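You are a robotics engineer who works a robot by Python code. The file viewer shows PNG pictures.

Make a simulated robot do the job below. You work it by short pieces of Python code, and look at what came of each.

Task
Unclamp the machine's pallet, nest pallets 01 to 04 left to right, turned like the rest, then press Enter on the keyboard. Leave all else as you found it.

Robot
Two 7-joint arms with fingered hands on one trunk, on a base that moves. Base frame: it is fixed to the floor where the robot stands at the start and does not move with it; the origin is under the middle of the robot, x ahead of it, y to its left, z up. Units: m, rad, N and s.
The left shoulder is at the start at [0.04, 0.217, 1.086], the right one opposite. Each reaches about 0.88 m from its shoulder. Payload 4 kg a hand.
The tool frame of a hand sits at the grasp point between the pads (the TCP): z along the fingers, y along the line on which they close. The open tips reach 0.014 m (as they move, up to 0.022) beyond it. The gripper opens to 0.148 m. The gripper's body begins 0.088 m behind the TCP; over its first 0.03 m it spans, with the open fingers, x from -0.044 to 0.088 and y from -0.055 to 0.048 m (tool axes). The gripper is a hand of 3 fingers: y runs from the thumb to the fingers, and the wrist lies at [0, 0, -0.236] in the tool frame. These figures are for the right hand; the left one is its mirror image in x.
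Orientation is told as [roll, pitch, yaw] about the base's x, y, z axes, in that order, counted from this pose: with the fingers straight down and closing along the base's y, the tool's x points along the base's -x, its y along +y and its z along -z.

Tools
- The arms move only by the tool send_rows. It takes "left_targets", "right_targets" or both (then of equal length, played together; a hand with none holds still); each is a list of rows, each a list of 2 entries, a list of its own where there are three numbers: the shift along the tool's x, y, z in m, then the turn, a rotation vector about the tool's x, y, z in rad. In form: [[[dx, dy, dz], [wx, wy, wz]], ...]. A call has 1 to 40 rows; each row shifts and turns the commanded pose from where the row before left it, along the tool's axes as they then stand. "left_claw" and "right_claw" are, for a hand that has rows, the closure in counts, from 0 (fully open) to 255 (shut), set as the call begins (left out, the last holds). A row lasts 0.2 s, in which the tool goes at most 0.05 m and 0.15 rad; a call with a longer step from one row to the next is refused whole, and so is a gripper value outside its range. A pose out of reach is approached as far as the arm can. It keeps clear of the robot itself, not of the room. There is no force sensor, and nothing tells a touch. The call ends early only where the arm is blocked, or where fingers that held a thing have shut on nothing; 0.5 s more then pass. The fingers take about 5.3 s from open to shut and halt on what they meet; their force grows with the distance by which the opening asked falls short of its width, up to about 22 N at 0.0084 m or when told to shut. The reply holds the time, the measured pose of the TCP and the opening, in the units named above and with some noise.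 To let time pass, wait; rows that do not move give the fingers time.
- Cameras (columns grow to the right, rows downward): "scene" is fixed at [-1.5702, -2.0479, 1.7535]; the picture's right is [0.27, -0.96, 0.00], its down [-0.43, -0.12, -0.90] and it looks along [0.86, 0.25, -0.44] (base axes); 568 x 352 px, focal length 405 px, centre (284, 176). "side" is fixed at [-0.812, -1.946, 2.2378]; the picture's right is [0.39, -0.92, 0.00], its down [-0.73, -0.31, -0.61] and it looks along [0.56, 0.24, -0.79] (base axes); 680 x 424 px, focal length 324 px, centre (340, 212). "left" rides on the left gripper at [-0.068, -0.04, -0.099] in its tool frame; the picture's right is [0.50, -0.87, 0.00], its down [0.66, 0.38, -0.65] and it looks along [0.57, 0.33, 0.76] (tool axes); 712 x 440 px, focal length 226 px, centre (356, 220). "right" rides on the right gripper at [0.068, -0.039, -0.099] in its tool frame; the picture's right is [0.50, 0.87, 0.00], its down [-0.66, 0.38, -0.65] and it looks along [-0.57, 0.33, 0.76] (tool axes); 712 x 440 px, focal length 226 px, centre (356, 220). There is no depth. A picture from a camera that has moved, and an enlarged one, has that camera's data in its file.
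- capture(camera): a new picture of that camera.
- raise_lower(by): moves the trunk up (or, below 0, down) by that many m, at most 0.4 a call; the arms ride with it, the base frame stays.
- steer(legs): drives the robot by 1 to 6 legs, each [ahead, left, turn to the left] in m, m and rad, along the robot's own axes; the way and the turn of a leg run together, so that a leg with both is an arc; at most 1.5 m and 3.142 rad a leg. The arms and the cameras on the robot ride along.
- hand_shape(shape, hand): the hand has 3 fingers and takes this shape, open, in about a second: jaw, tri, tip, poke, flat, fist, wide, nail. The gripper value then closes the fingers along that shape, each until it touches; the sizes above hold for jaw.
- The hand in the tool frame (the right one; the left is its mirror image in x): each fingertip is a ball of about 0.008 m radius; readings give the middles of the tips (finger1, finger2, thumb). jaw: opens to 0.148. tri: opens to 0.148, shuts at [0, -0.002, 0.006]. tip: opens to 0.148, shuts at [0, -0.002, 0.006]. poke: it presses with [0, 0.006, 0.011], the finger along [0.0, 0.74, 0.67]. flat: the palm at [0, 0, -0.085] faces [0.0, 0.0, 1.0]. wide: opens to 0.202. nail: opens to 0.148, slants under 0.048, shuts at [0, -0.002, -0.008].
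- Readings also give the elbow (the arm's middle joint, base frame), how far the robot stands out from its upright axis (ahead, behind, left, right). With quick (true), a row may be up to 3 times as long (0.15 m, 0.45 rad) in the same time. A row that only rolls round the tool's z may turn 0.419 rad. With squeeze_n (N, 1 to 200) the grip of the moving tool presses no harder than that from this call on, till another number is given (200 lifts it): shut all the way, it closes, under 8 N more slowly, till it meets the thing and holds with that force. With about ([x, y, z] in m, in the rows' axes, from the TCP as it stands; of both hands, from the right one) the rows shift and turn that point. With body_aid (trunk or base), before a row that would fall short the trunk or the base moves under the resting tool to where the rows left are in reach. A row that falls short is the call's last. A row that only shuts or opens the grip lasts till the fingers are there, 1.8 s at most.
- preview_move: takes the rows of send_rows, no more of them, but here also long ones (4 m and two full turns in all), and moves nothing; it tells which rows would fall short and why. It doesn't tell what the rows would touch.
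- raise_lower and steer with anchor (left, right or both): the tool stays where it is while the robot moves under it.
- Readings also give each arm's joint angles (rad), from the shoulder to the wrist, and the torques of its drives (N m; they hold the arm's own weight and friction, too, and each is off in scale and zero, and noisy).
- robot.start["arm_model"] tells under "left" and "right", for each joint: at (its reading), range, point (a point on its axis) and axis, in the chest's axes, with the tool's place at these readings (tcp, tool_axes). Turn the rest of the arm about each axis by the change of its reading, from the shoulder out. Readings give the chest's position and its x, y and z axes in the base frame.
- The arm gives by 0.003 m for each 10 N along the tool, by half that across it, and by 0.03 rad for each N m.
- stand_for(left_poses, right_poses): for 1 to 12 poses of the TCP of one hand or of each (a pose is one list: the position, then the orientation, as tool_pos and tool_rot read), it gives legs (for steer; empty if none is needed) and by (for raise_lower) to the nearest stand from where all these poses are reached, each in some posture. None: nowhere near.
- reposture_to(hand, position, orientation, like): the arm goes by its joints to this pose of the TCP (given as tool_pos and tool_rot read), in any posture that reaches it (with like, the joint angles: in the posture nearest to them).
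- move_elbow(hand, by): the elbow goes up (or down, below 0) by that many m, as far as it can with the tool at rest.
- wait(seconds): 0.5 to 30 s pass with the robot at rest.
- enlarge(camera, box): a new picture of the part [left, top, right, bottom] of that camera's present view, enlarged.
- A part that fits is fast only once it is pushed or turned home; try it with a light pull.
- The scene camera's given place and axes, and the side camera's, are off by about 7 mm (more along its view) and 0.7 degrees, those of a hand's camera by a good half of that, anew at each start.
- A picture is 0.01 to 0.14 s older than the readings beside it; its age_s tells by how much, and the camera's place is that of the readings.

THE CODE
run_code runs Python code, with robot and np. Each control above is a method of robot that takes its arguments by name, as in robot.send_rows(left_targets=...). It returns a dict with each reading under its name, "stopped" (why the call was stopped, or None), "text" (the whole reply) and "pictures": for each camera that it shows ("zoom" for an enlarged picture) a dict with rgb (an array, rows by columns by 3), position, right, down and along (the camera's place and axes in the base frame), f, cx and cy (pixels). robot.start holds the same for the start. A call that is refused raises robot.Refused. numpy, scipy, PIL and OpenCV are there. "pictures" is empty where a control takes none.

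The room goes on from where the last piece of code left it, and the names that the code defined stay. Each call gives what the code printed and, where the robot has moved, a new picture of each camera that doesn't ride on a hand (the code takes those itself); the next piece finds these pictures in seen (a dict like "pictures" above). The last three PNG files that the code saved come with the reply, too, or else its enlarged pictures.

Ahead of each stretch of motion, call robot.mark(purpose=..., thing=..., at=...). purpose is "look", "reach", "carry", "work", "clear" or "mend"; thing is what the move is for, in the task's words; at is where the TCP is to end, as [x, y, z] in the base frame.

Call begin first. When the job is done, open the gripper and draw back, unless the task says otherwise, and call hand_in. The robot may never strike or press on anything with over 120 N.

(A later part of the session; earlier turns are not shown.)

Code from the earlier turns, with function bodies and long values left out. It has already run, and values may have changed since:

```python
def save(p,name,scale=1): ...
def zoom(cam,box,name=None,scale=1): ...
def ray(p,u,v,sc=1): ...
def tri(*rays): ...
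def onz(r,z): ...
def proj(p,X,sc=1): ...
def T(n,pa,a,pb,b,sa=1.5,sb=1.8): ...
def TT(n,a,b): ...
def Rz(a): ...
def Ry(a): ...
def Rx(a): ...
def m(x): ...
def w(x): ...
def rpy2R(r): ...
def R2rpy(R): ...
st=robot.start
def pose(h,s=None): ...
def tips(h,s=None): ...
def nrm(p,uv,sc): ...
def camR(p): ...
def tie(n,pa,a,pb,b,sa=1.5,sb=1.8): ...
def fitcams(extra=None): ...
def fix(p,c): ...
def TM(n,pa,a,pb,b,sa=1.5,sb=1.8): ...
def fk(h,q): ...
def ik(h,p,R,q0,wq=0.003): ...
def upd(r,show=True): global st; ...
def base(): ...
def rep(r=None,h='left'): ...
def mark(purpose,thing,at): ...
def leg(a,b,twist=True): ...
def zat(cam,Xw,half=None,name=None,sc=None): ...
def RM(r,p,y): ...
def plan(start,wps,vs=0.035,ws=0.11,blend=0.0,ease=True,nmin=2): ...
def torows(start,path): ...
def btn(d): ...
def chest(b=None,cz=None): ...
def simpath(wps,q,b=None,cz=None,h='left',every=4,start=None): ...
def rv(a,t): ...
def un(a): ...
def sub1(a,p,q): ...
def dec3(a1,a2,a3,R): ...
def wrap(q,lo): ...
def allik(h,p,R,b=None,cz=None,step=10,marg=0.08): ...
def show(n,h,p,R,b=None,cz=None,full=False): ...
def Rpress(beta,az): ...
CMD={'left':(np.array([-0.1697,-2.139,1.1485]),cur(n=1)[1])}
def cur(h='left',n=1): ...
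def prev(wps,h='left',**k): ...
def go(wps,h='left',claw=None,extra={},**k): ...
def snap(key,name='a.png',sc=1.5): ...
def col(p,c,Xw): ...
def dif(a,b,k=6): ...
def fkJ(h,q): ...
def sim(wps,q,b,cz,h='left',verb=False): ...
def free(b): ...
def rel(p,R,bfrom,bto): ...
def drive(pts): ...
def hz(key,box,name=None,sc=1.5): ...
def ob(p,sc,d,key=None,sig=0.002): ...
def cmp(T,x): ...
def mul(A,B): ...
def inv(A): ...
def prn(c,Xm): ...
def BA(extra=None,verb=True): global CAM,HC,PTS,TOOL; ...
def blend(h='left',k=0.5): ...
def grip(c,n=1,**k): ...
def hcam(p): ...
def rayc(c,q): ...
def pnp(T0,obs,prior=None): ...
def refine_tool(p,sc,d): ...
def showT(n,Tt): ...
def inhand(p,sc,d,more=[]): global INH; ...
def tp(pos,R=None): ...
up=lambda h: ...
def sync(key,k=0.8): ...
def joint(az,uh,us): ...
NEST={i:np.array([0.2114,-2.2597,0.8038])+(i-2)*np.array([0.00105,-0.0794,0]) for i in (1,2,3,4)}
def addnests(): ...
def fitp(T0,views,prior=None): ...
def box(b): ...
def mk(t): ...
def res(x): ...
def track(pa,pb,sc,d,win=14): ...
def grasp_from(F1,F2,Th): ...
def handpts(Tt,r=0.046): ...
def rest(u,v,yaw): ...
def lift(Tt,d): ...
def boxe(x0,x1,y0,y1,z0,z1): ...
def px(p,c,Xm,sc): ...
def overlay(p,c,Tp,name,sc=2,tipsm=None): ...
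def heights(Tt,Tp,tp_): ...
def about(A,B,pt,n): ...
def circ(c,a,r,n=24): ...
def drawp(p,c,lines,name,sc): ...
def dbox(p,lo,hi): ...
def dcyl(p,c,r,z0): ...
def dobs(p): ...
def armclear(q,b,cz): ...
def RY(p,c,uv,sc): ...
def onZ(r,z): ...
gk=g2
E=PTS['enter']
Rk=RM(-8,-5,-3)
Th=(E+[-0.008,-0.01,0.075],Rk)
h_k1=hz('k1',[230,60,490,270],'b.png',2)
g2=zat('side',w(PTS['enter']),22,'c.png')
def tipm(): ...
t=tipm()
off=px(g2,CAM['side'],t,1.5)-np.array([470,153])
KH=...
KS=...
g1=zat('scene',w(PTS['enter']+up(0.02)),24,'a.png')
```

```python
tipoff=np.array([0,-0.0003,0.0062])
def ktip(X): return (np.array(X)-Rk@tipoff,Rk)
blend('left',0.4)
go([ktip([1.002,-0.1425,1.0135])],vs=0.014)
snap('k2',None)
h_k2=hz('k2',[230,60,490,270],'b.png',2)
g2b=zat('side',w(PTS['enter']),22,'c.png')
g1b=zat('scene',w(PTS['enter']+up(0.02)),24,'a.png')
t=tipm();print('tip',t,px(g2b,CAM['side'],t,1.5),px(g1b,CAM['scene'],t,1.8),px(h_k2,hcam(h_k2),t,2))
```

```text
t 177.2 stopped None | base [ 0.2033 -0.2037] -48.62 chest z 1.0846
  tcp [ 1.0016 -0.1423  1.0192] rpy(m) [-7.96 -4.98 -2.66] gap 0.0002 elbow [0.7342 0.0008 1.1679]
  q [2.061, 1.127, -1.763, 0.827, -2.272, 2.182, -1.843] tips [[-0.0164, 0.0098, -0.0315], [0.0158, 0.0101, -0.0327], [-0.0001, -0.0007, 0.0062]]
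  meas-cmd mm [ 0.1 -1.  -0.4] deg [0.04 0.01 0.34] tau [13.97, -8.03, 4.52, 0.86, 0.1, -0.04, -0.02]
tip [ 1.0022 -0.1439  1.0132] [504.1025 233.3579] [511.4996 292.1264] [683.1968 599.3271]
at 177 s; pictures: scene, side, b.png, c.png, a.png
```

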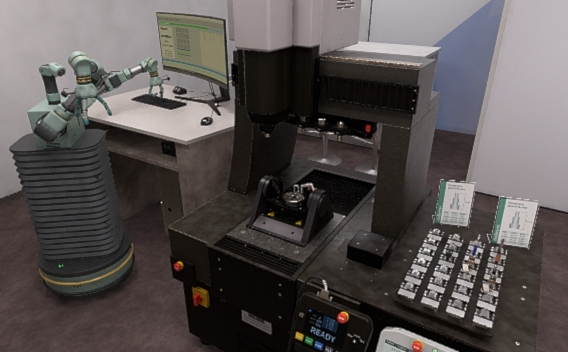

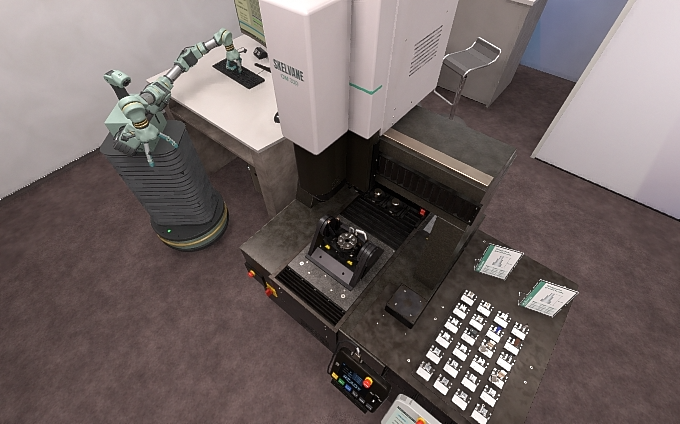

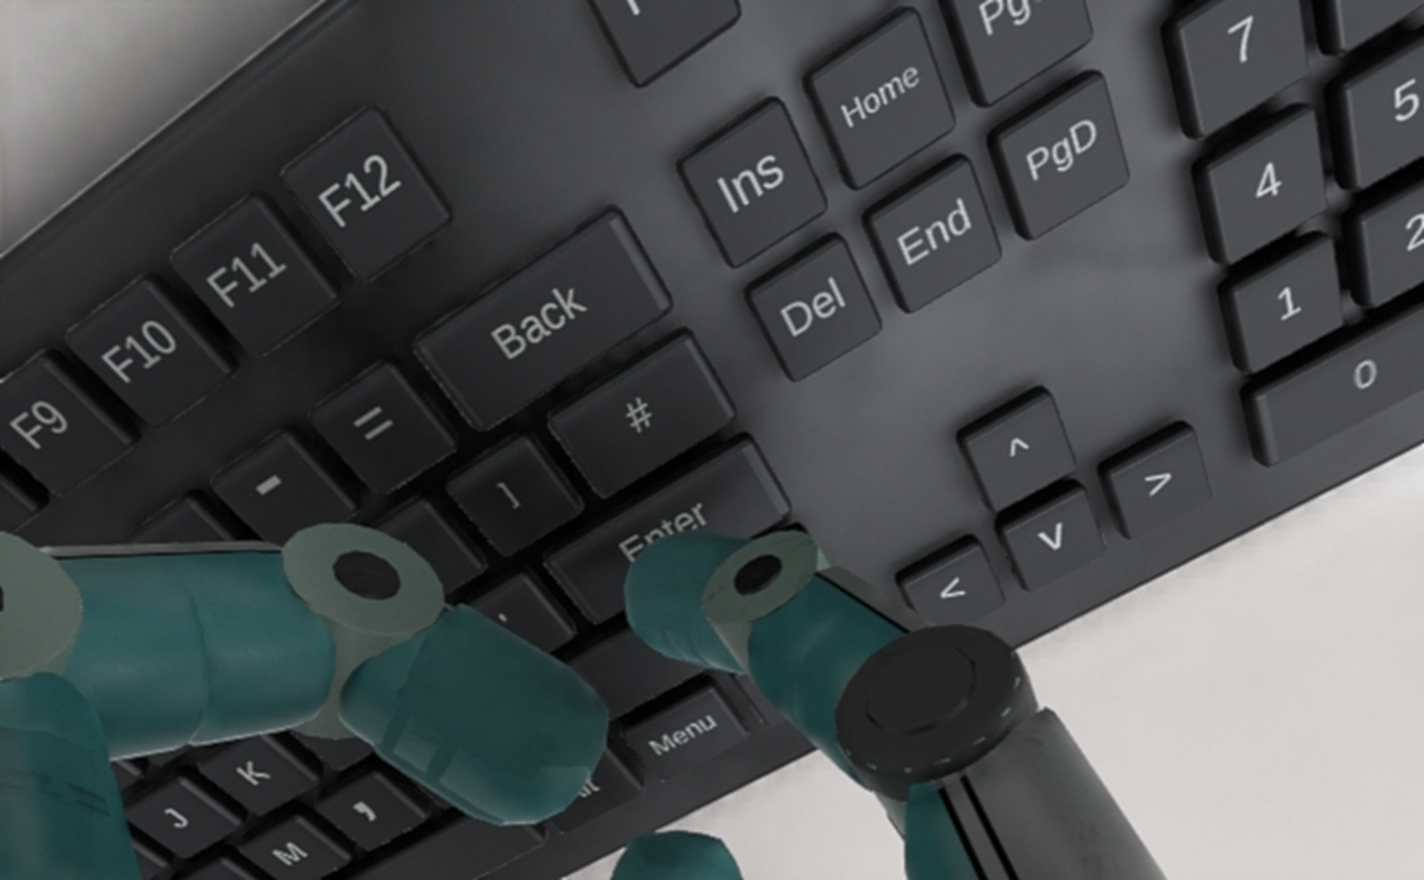

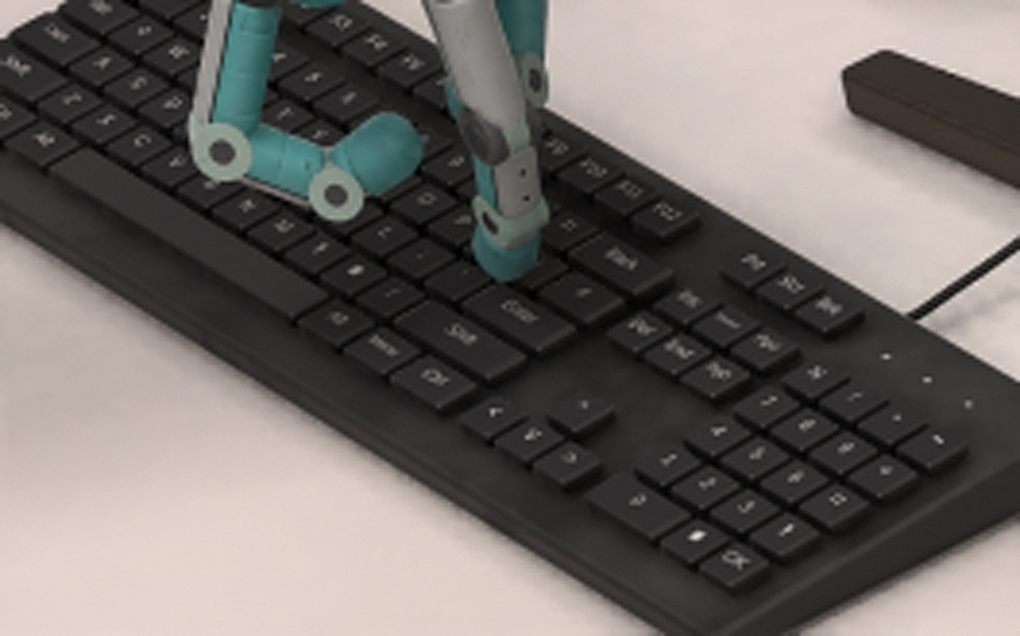

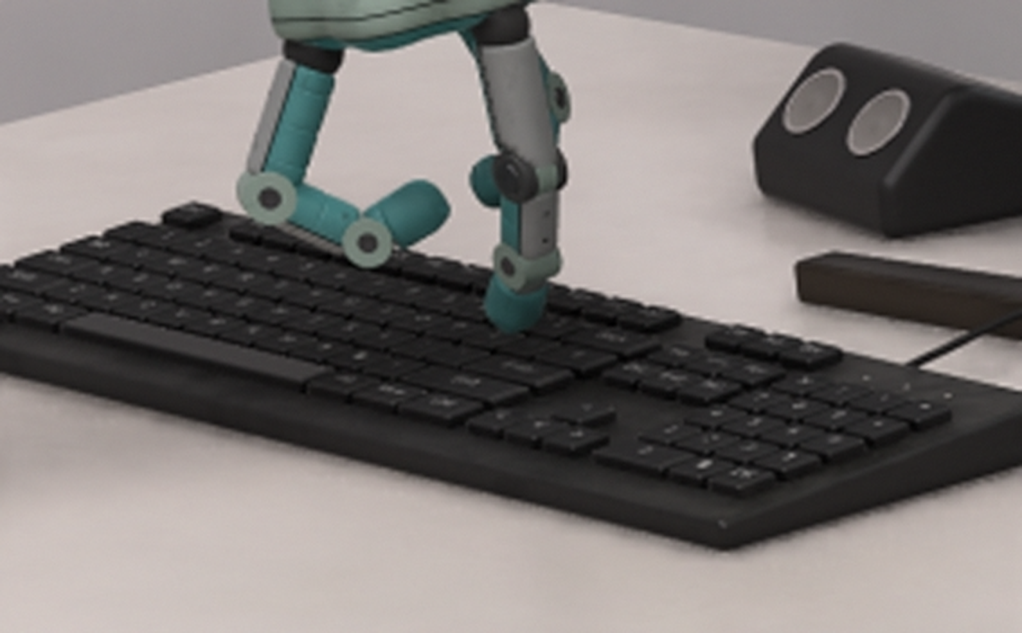

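```python
KH2={'Enter':(664,534),'#':(640,414),'Back':(540,322),'Del':(813,309),'Ins':(750,184),'End':(935,233),'PgD':(1062,151),'F12':(360,193),'F9':(40,422),'4':(1268,181),'v':(1051,537)}
for k in KH2:
    a=tri(RY(h_k1,hcam(h_k1),KH[k],2),RY(h_k2,hcam(h_k2),KH2[k],2));b=tri(RY(h_k2,hcam(h_k2),KH2[k],2),RY(g2,CAM['side'],KS[k],1.5))
    print(k,a,b)
# key grid model (units), x to the right, y to the back
GR={'Enter':(13.875,2),'Shift':(13.625,1),'#':(14.25,3),'Back':(14,4),'Del':(15.8,3),'Ins':(15.8,4),'End':(16.8,3),'PgD':(17.8,3),'v':(16.8,0),'9':(9.5,4)}
for pic,K in ((h_k1,KH),(h_k2,KH2)):
    Tk=pnp((E,np.eye(3)),[(np.array([(GR[k][1]-2),-(GR[k][0]-13.875),0])*0.01905,hcam(pic),nrm(pic,K[k],2),.002) for k in GR if k in K]);showT('kb',Tk)
print('fixed cams: tip',tri(RY(g2b,CAM['side'],(507,254),1.5),RY(g1b,CAM['scene'],(514,305),1.8)),'enter',tri(RY(g2b,CAM['side'],(519,315),1.5),RY(g1b,CAM['scene'],(518,367),1.8)))
print('thumb knuckle front hub',tri(RY(g2b,CAM['side'],(490,220),1.5),RY(g1b,CAM['scene'],(509,267),1.8)),'f2 knuckle hub',tri(RY(g2b,CAM['side'],(336,194),1.5),RY(g1b,CAM['scene'],(367,243),1.8)))
```

```text
Enter (array([ 1.0016, -0.1414,  0.987 ]), [0.0004, 0.0004]) (array([ 1.0014, -0.1417,  0.9862]), [0.0001, 0.0001])
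# (array([ 1.0206, -0.1499,  0.9883]), [0.0004, 0.0004]) (array([ 1.0206, -0.1501,  0.9882]), [0.0001, 0.0001])
Back (array([ 1.0397, -0.1456,  0.9874]), [0.0004, 0.0004]) (array([ 1.0398, -0.1461,  0.9896]), [0.0003, 0.0003])
Del (array([ 1.0192, -0.1796,  0.9895]), [0.0004, 0.0004]) (array([ 1.0189, -0.1798,  0.9886]), [0.0002, 0.0002])
Ins (array([ 1.0381, -0.1803,  0.9903]), [0.0005, 0.0005]) (array([ 1.038 , -0.1805,  0.9897]), [0.0004, 0.0004])
End (array([ 1.0186, -0.1986,  0.991 ]), [0.0006, 0.0006]) (array([ 1.0179, -0.1992,  0.9886]), [0.0004, 0.0004])
PgD (array([ 1.0181, -0.2173,  0.9916]), [0.0007, 0.0007]) (array([ 1.0175, -0.2184,  0.9888]), [0.0004, 0.0004])
F12 (array([ 1.0664, -0.1359,  0.9857]), [0.0001, 0.0001]) (array([ 1.066 , -0.1371,  0.9903]), [0.0002, 0.0002])
F9 (array([ 1.0698, -0.0753,  0.9851]), [0.0002, 0.0002]) (array([ 1.0698, -0.0787,  0.99  ]), [0.0003, 0.0003])
4 (array([ 0.9973, -0.2417,  0.9889]), [0.0007, 0.0007]) (array([ 0.9967, -0.2423,  0.9877]), [0.0007, 0.0007])
v (array([ 0.9614, -0.1956,  0.9854]), [0.0006, 0.0006]) (array([ 0.961 , -0.1962,  0.9846]), [0.0001, 0.0001])
  pnp rms 0.45 max 1.23 sd mm [0.2 0.1 0.5] deg [0.6 0.9 0.2]
kb [ 1.002  -0.1415  0.9887] [ 0.53 -4.09 -3.11]
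  pnp rms 0.62 max 1.43 sd mm [0.3 0.1 0.9] deg [0.9 0.7 0.3]
kb [ 1.0026 -0.1424  0.9892] [ 0.24 -4.5  -2.78]
fixed cams: tip (array([ 0.9976, -0.1497,  1.0106]), [0.0001, 0.0001]) enter (array([ 0.9992, -0.1456,  0.9885]), [0.0002, 0.0002])
thumb knuckle front hub (array([ 0.9916, -0.1558,  1.0259]), [0.0006, 0.0006]) f2 knuckle hub (array([ 0.961 , -0.1241,  1.036 ]), [0.0002, 0.0002])
at 177 s; pictures: none, as the robot has not moved
```

```python
m0=zoom('scene',[154,20,190,62],None)
p,R=CMD['left']
mark('work','Enter on the keyboard',p+up(-0.017))
go([(p+[0.0002,0.0003,-0.0172],R)],vs=0.006)
m1=zoom('scene',[154,20,190,62],None)
g2c=zat('side',w(PTS['enter']),22,None)
import cv2
d=np.abs(cv2.GaussianBlur(m1['rgb'].astype(np.float32),(0,0),2)-cv2.GaussianBlur(m0['rgb'].astype(np.float32),(0,0),2)).mean(2)
print('monitor change',d.max(),(d>20).sum())
if (d>20).sum()>100:
    Te=(np.array([0.84,-0.20,1.12]),R)
    mark('clear','Enter on the keyboard',Te[0])
    go([(p+up(0.02),R),Te],vs=0.03,blend=0.3)
save(m1,'a.png',1.8);save(g2c,'c.png',1.5)
```

```text
t 178.6 stopped None | base [ 0.2033 -0.2037] -48.62 chest z 1.0846
  tcp [ 1.002  -0.1429  1.0028] rpy(m) [-8.02 -5.04 -2.78] gap 0.0002 elbow [0.7368 0.0024 1.1589]
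  q [2.019, 1.152, -1.738, 0.867, -2.248, 2.138, -1.801] tips [[-0.0164, 0.0098, -0.0315], [0.0158, 0.0101, -0.0327], [-0.0001, -0.0002, 0.0051]]
  meas-cmd mm [ 0.3 -1.9  0.4] deg [-0.02 -0.04  0.22] tau [13.21, -7.28, 4.64, 0.69, 0.05, -0.06, 0.04]
monitor change 128.93187 1610
t 181.1 stopped None | base [ 0.2033 -0.2037] -48.62 chest z 1.0844
  tcp [ 0.8402 -0.2036  1.1186] rpy(m) [-8.02 -4.98 -2.61] gap 0.0002 elbow [0.709  0.0456 1.205 ]
  q [2.429, 1.182, -1.848, 1.515, -2.297, 2.522, -1.419] tips [[-0.0164, 0.0098, -0.0315], [0.0158, 0.0101, -0.0327], [-0.0003, -0.0003, 0.0061]]
  meas-cmd mm [ 0.2 -3.6 -1.4] deg [-0.02  0.02  0.39] tau [10.8, -11.4, 5.31, -1.39, 0.02, 0.0, -0.11]
at 181 s; pictures: scene, side, a.png, c.png
```

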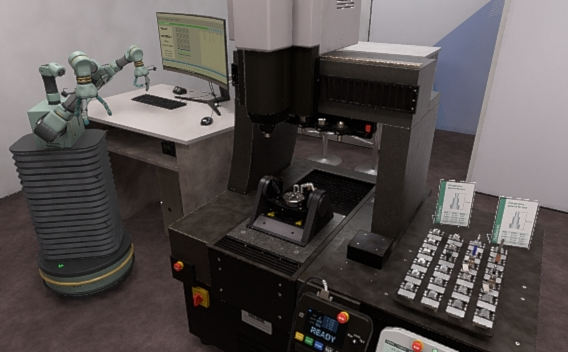

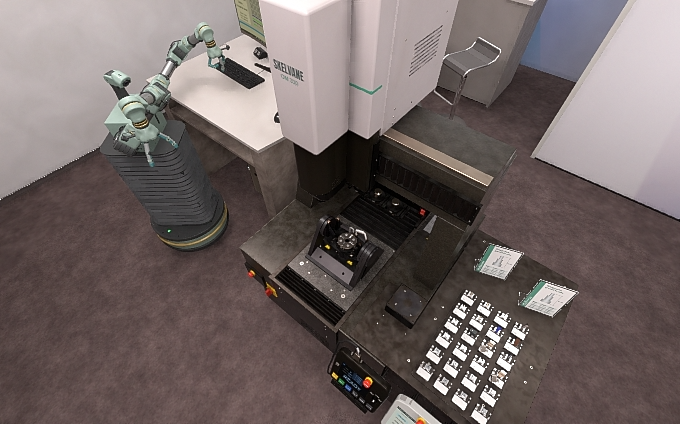

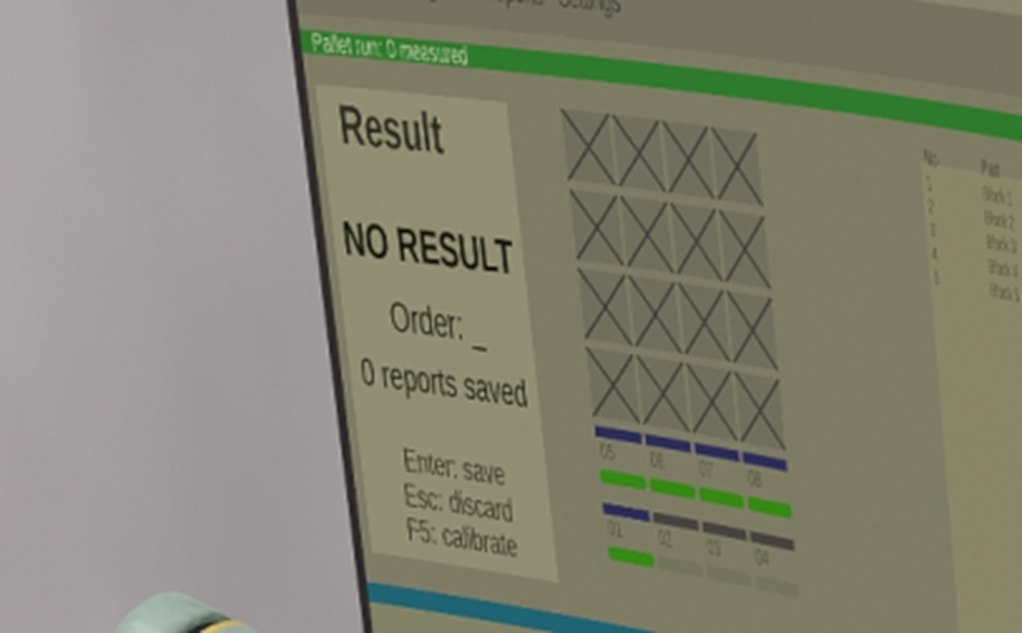

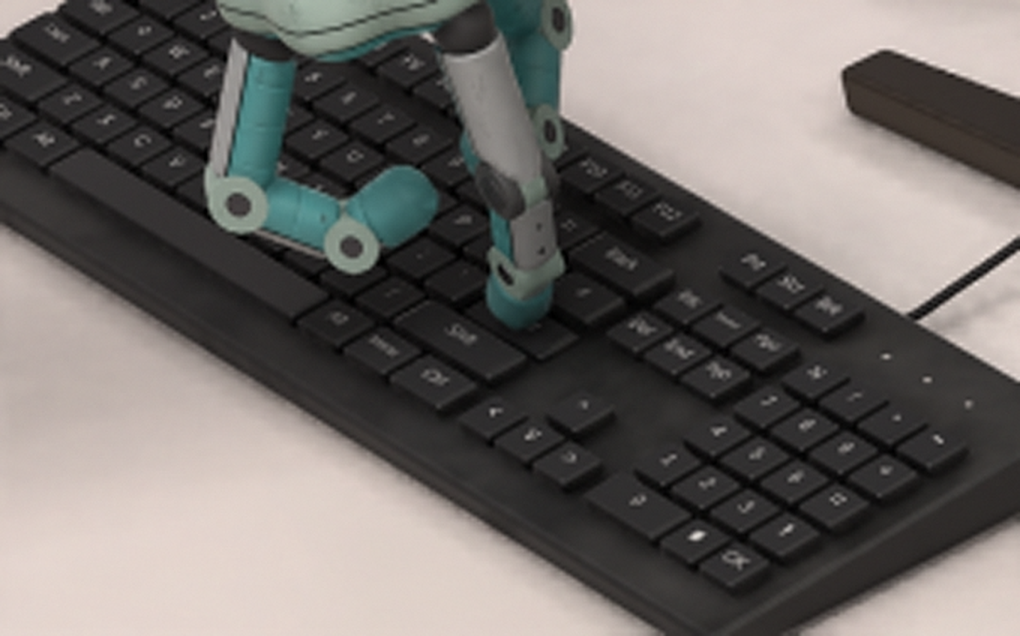

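```python
from PIL import Image
m2=zoom('scene',[152,10,232,90],'a.png',1.8)
g2d=zat('side',w(PTS['enter']),22,None)
def crop(p):
    a=p['rgb'][165:275,255:435].astype(np.float32);a=np.clip((a/110.)**0.8*255,0,255).astype(np.uint8)
    return cv2.resize(a,None,fx=4,fy=4,interpolation=cv2.INTER_CUBIC)
dd=np.clip(128+4*(g2c['rgb'].astype(np.float32)-g2b['rgb'].astype(np.float32)),0,255).astype(np.uint8)[165:275,255:435]
Image.fromarray(np.vstack([np.hstack([crop(g2b),crop(g2c)]),np.hstack([crop(g2d),cv2.resize(dd,None,fx=4,fy=4,interpolation=cv2.INTER_CUBIC)])])).save('b.png')
m3=zoom('scene',[154,20,190,62],'c.png',1.8)
```

```text
at 181 s; pictures: a.png, b.png, c.png
```

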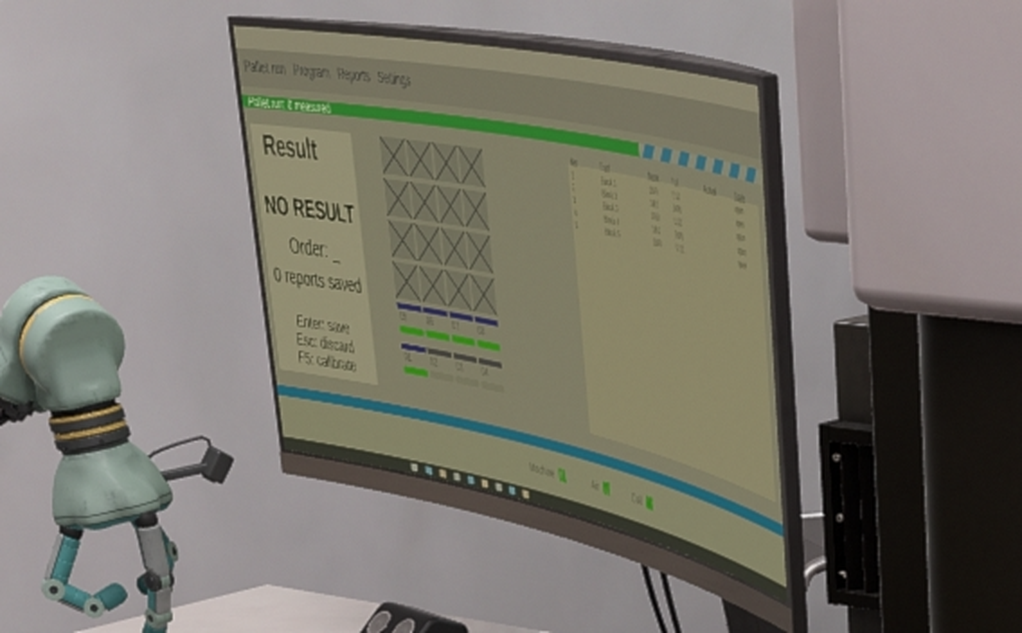

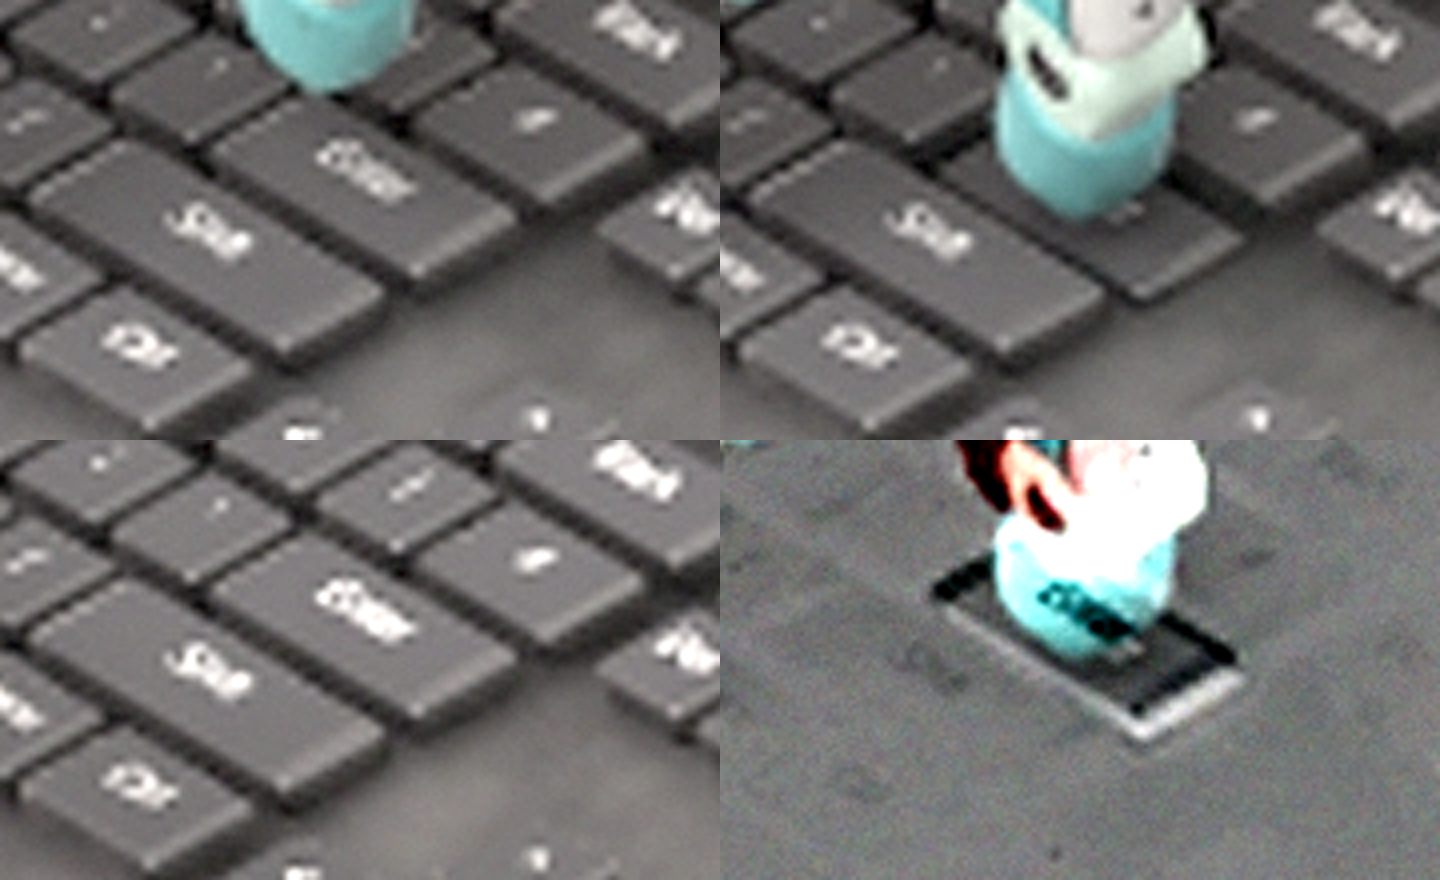

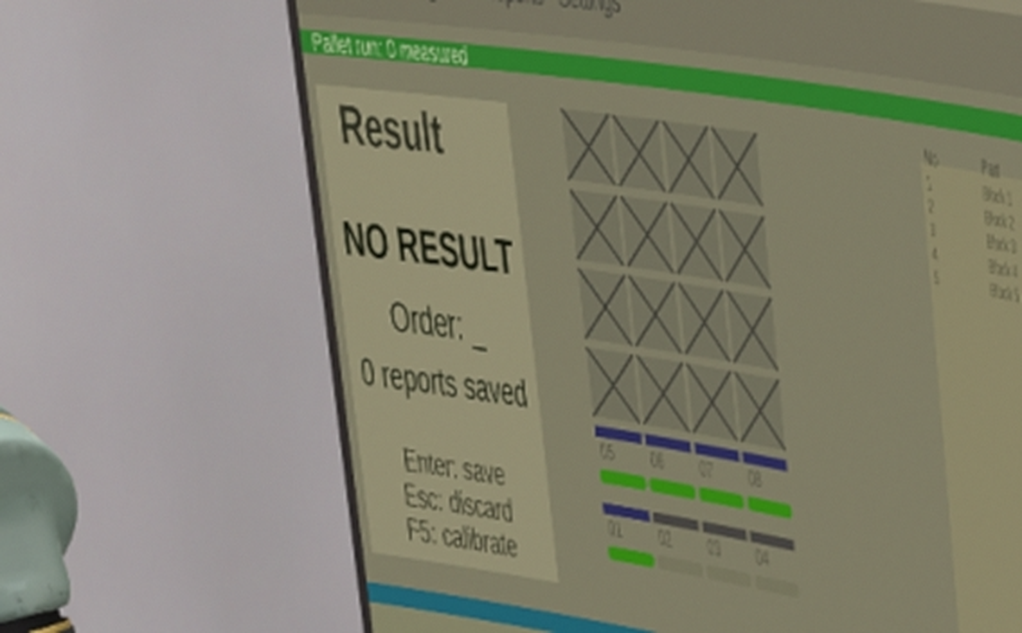

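```python
from scipy.ndimage import map_coordinates, gaussian_filter1d
Ef=np.array([0.9992,-0.1456,0.9885])
nk=RM(0,0,0)  # unused
nrmk=np.array([-np.sin(np.radians(4.3)),0,np.cos(np.radians(4.3))])
dv=px(g2b,CAM['side'],Ef-0.001*nrmk,1)-px(g2b,CAM['side'],Ef,1);print('px per mm',dv)
def C(x,y): return np.array([255+(x+.5)/4-.5,165+(y+.5)/4-.5])
def prof(p,a,b,s):
    im=p['rgb'].astype(float).mean(2);P=np.linspace(C(*a),C(*b),40)
    return np.array([map_coordinates(im,(P+t*dv).T[::-1],order=3).mean() for t in s])
s=np.arange(-3,8,0.1)
im=np.full((900,1200,3),255,np.uint8)
for j,(nm,a,b) in enumerate((('right edge',(428,266),(503,221)),('left edge',(225,143),(255,125)),('rear edge',(465,184),(500,205)))):
    for p_,col in ((g2b,(0,0,255)),(g2d,(0,160,0)),(g2c,(255,0,0))):
        y=prof(p_,a,b,s);g=np.gradient(gaussian_filter1d(y,2))
        print(nm,col,'fall at %.2f rise at %.2f'%(s[g.argmin()],s[g.argmax()]))
        cv2.polylines(im,[np.c_[(s+3)*100+50,300*j+290-y*4.5].astype(np.int32)],False,col,2)
for t in range(-3,9): cv2.line(im,((t+3)*100+50,0),((t+3)*100+50,900),(200,200,200),1);cv2.putText(im,str(t),((t+3)*100+52,20),0,0.6,(0,0,0))
Image.fromarray(im).save('a.png')
a=robot.start['pictures']['scene']['rgb'];b=seen['scene']['rgb']
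Image.fromarray(np.vstack([cv2.resize(x,None,fx=2,fy=2,interpolation=cv2.INTER_CUBIC) for x in (a,b)])).save('b.png')
z=zoom('side',[322,340,456,424],'c.png',1.8)
```

```text
px per mm [0.6466 1.9656]
right edge (0, 0, 255) fall at 0.50 rise at -2.10
right edge (0, 160, 0) fall at 0.40 rise at -2.20
right edge (255, 0, 0) fall at 3.30 rise at 5.20
left edge (0, 0, 255) fall at -2.20 rise at -0.60
left edge (0, 160, 0) fall at -2.10 rise at -0.60
left edge (255, 0, 0) fall at -2.10 rise at 2.20
rear edge (0, 0, 255) fall at 5.20 rise at -0.30
rear edge (0, 160, 0) fall at 5.40 rise at -0.30
rear edge (255, 0, 0) fall at 7.50 rise at 2.80
at 181 s; pictures: a.png, b.png, c.png
```

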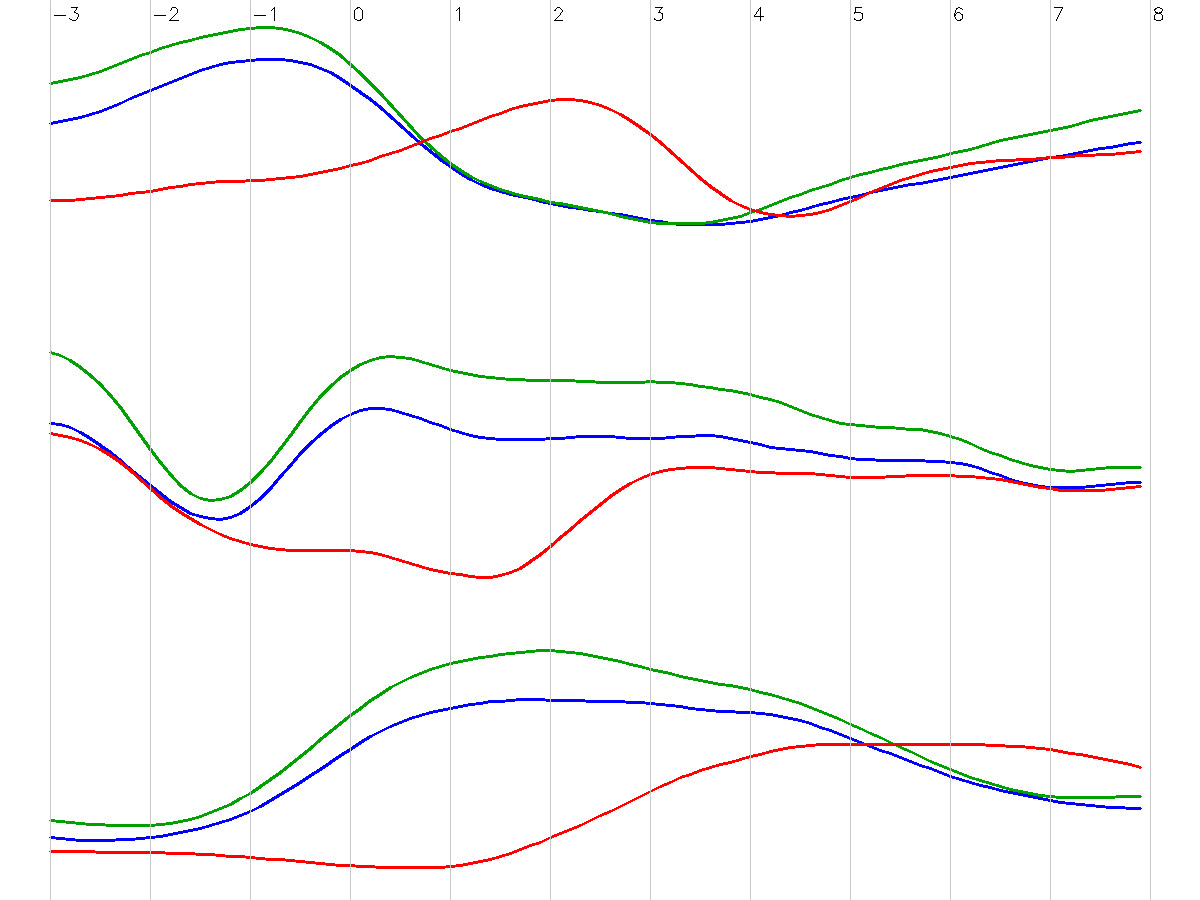

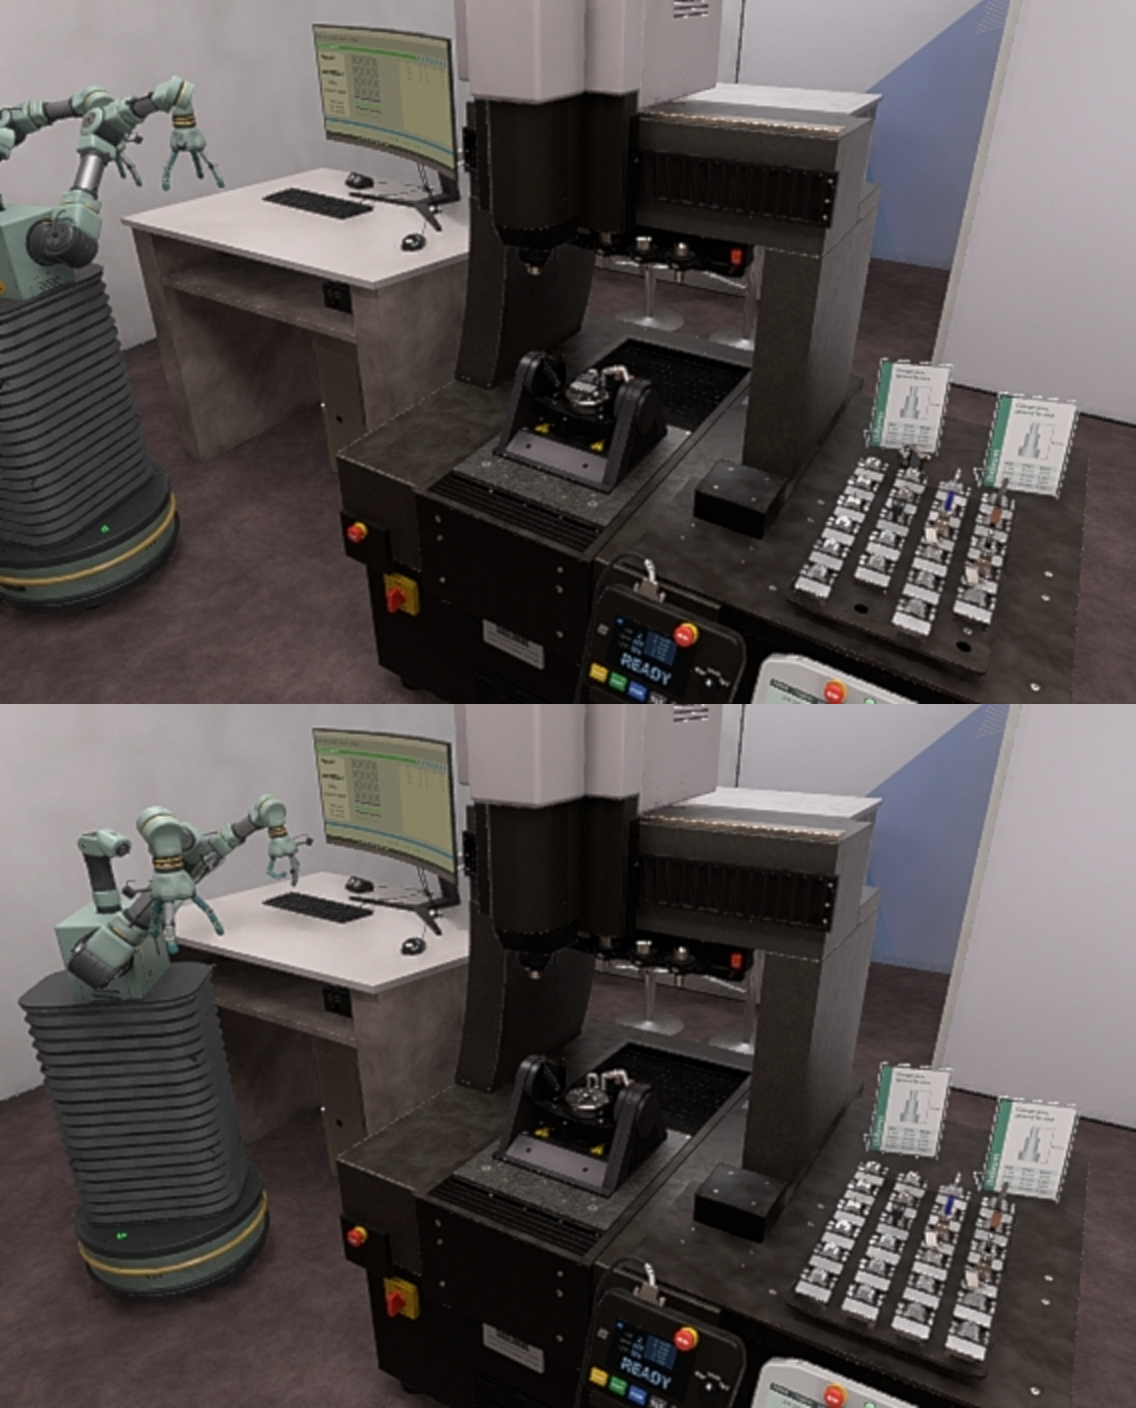

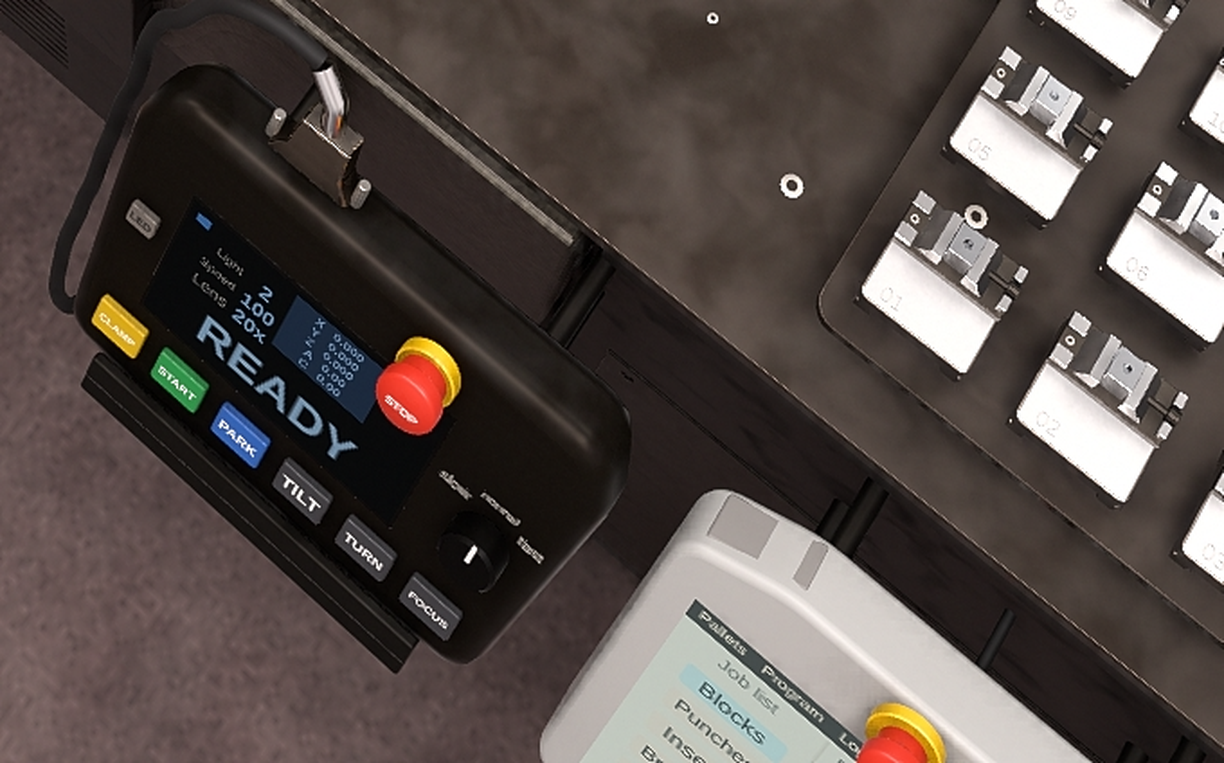

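```python
r=upd(robot.hand_shape(shape='jaw',hand='left'))
g3=zoom('side',[385,235,600,424],'a.png',1.8)
g4=zat('scene',w((NEST[2]+NEST[3])/2+[0.0,-0.008,0]),56,'b.png')
g5=zoom('scene',[100,40,240,135],'c.png',1.8)
```

```text
t 182.0 stopped None | base [ 0.2033 -0.2037] -48.62 chest z 1.0844
  tcp [ 0.8402 -0.2036  1.1184] rpy(m) [-8.02 -4.98 -2.61] gap 0.146 elbow [0.709  0.0456 1.205 ]
  q [2.428, 1.182, -1.848, 1.515, -2.297, 2.522, -1.419] tips [[-0.0699, 0.0403, 0.0071], [0.0691, 0.0399, 0.0058], [0.0, -0.0816, 0.0065]]
at 182 s; pictures: scene, side, a.png, b.png, c.png
```

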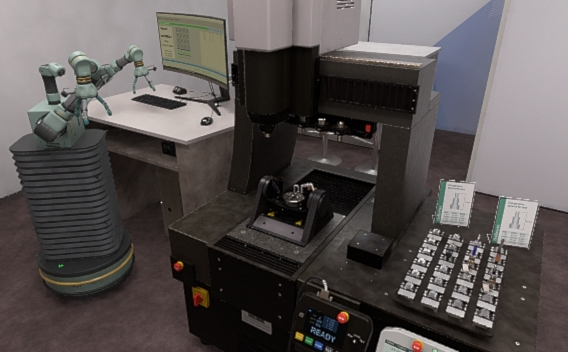

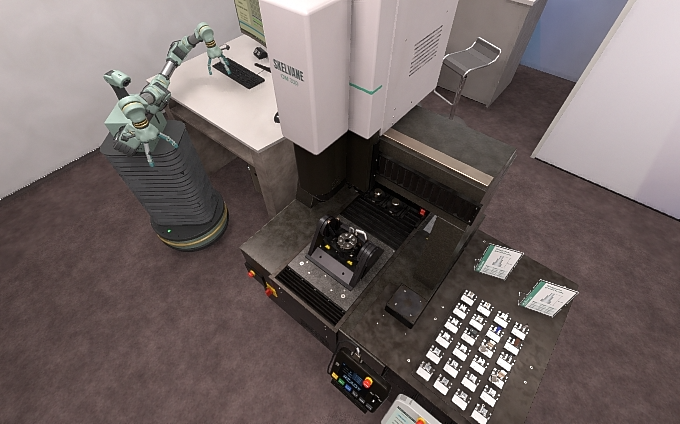

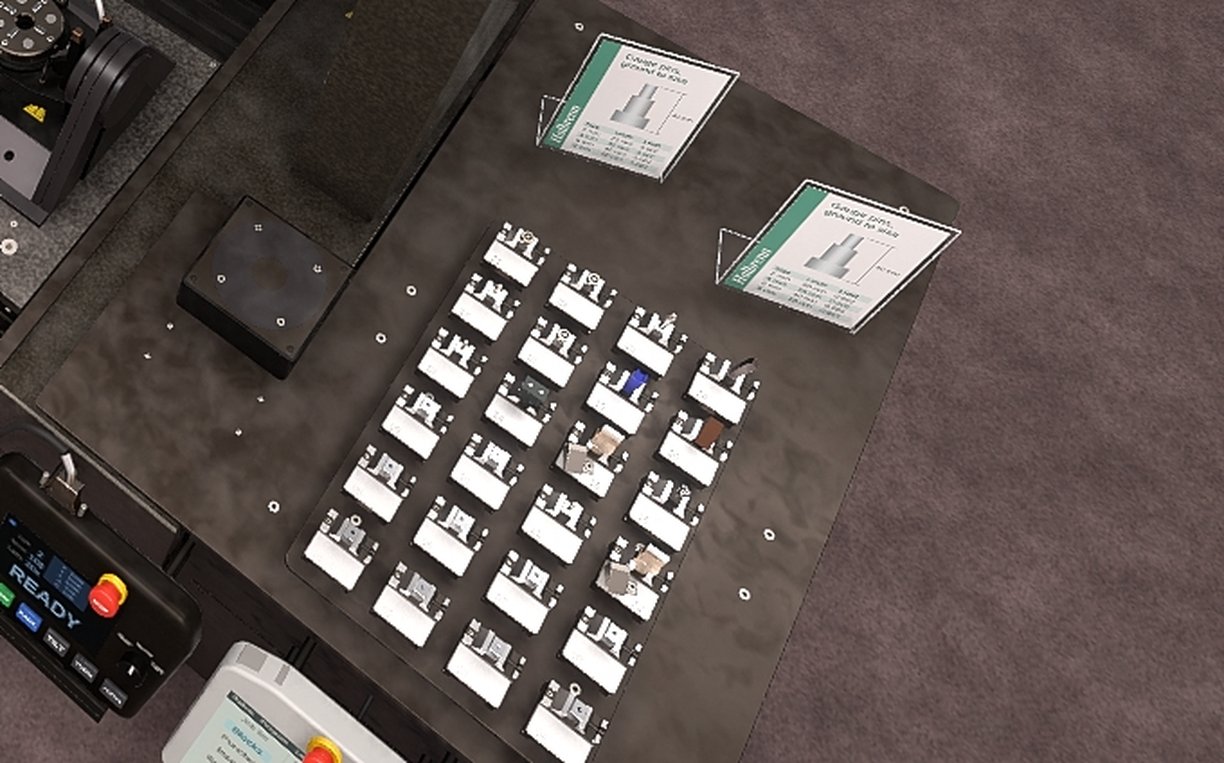

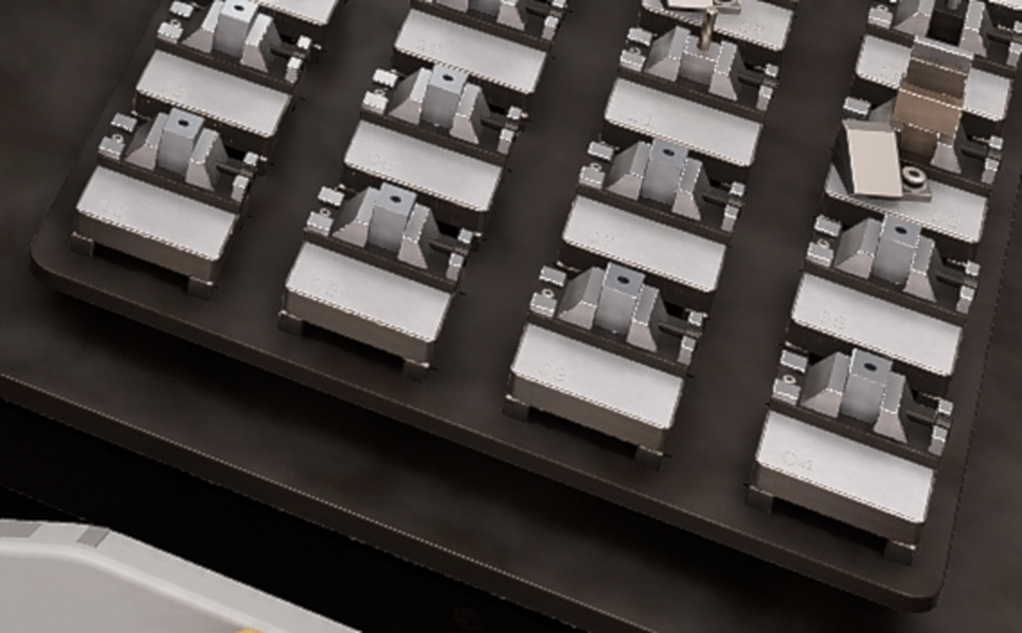

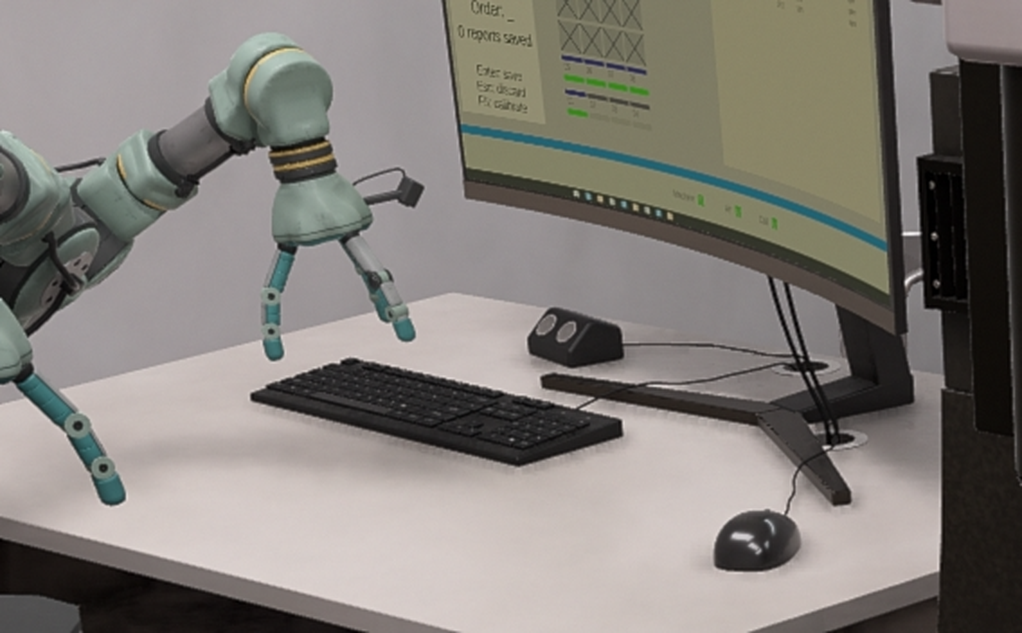

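Request:
hand_in()

```text
Handed in.
```

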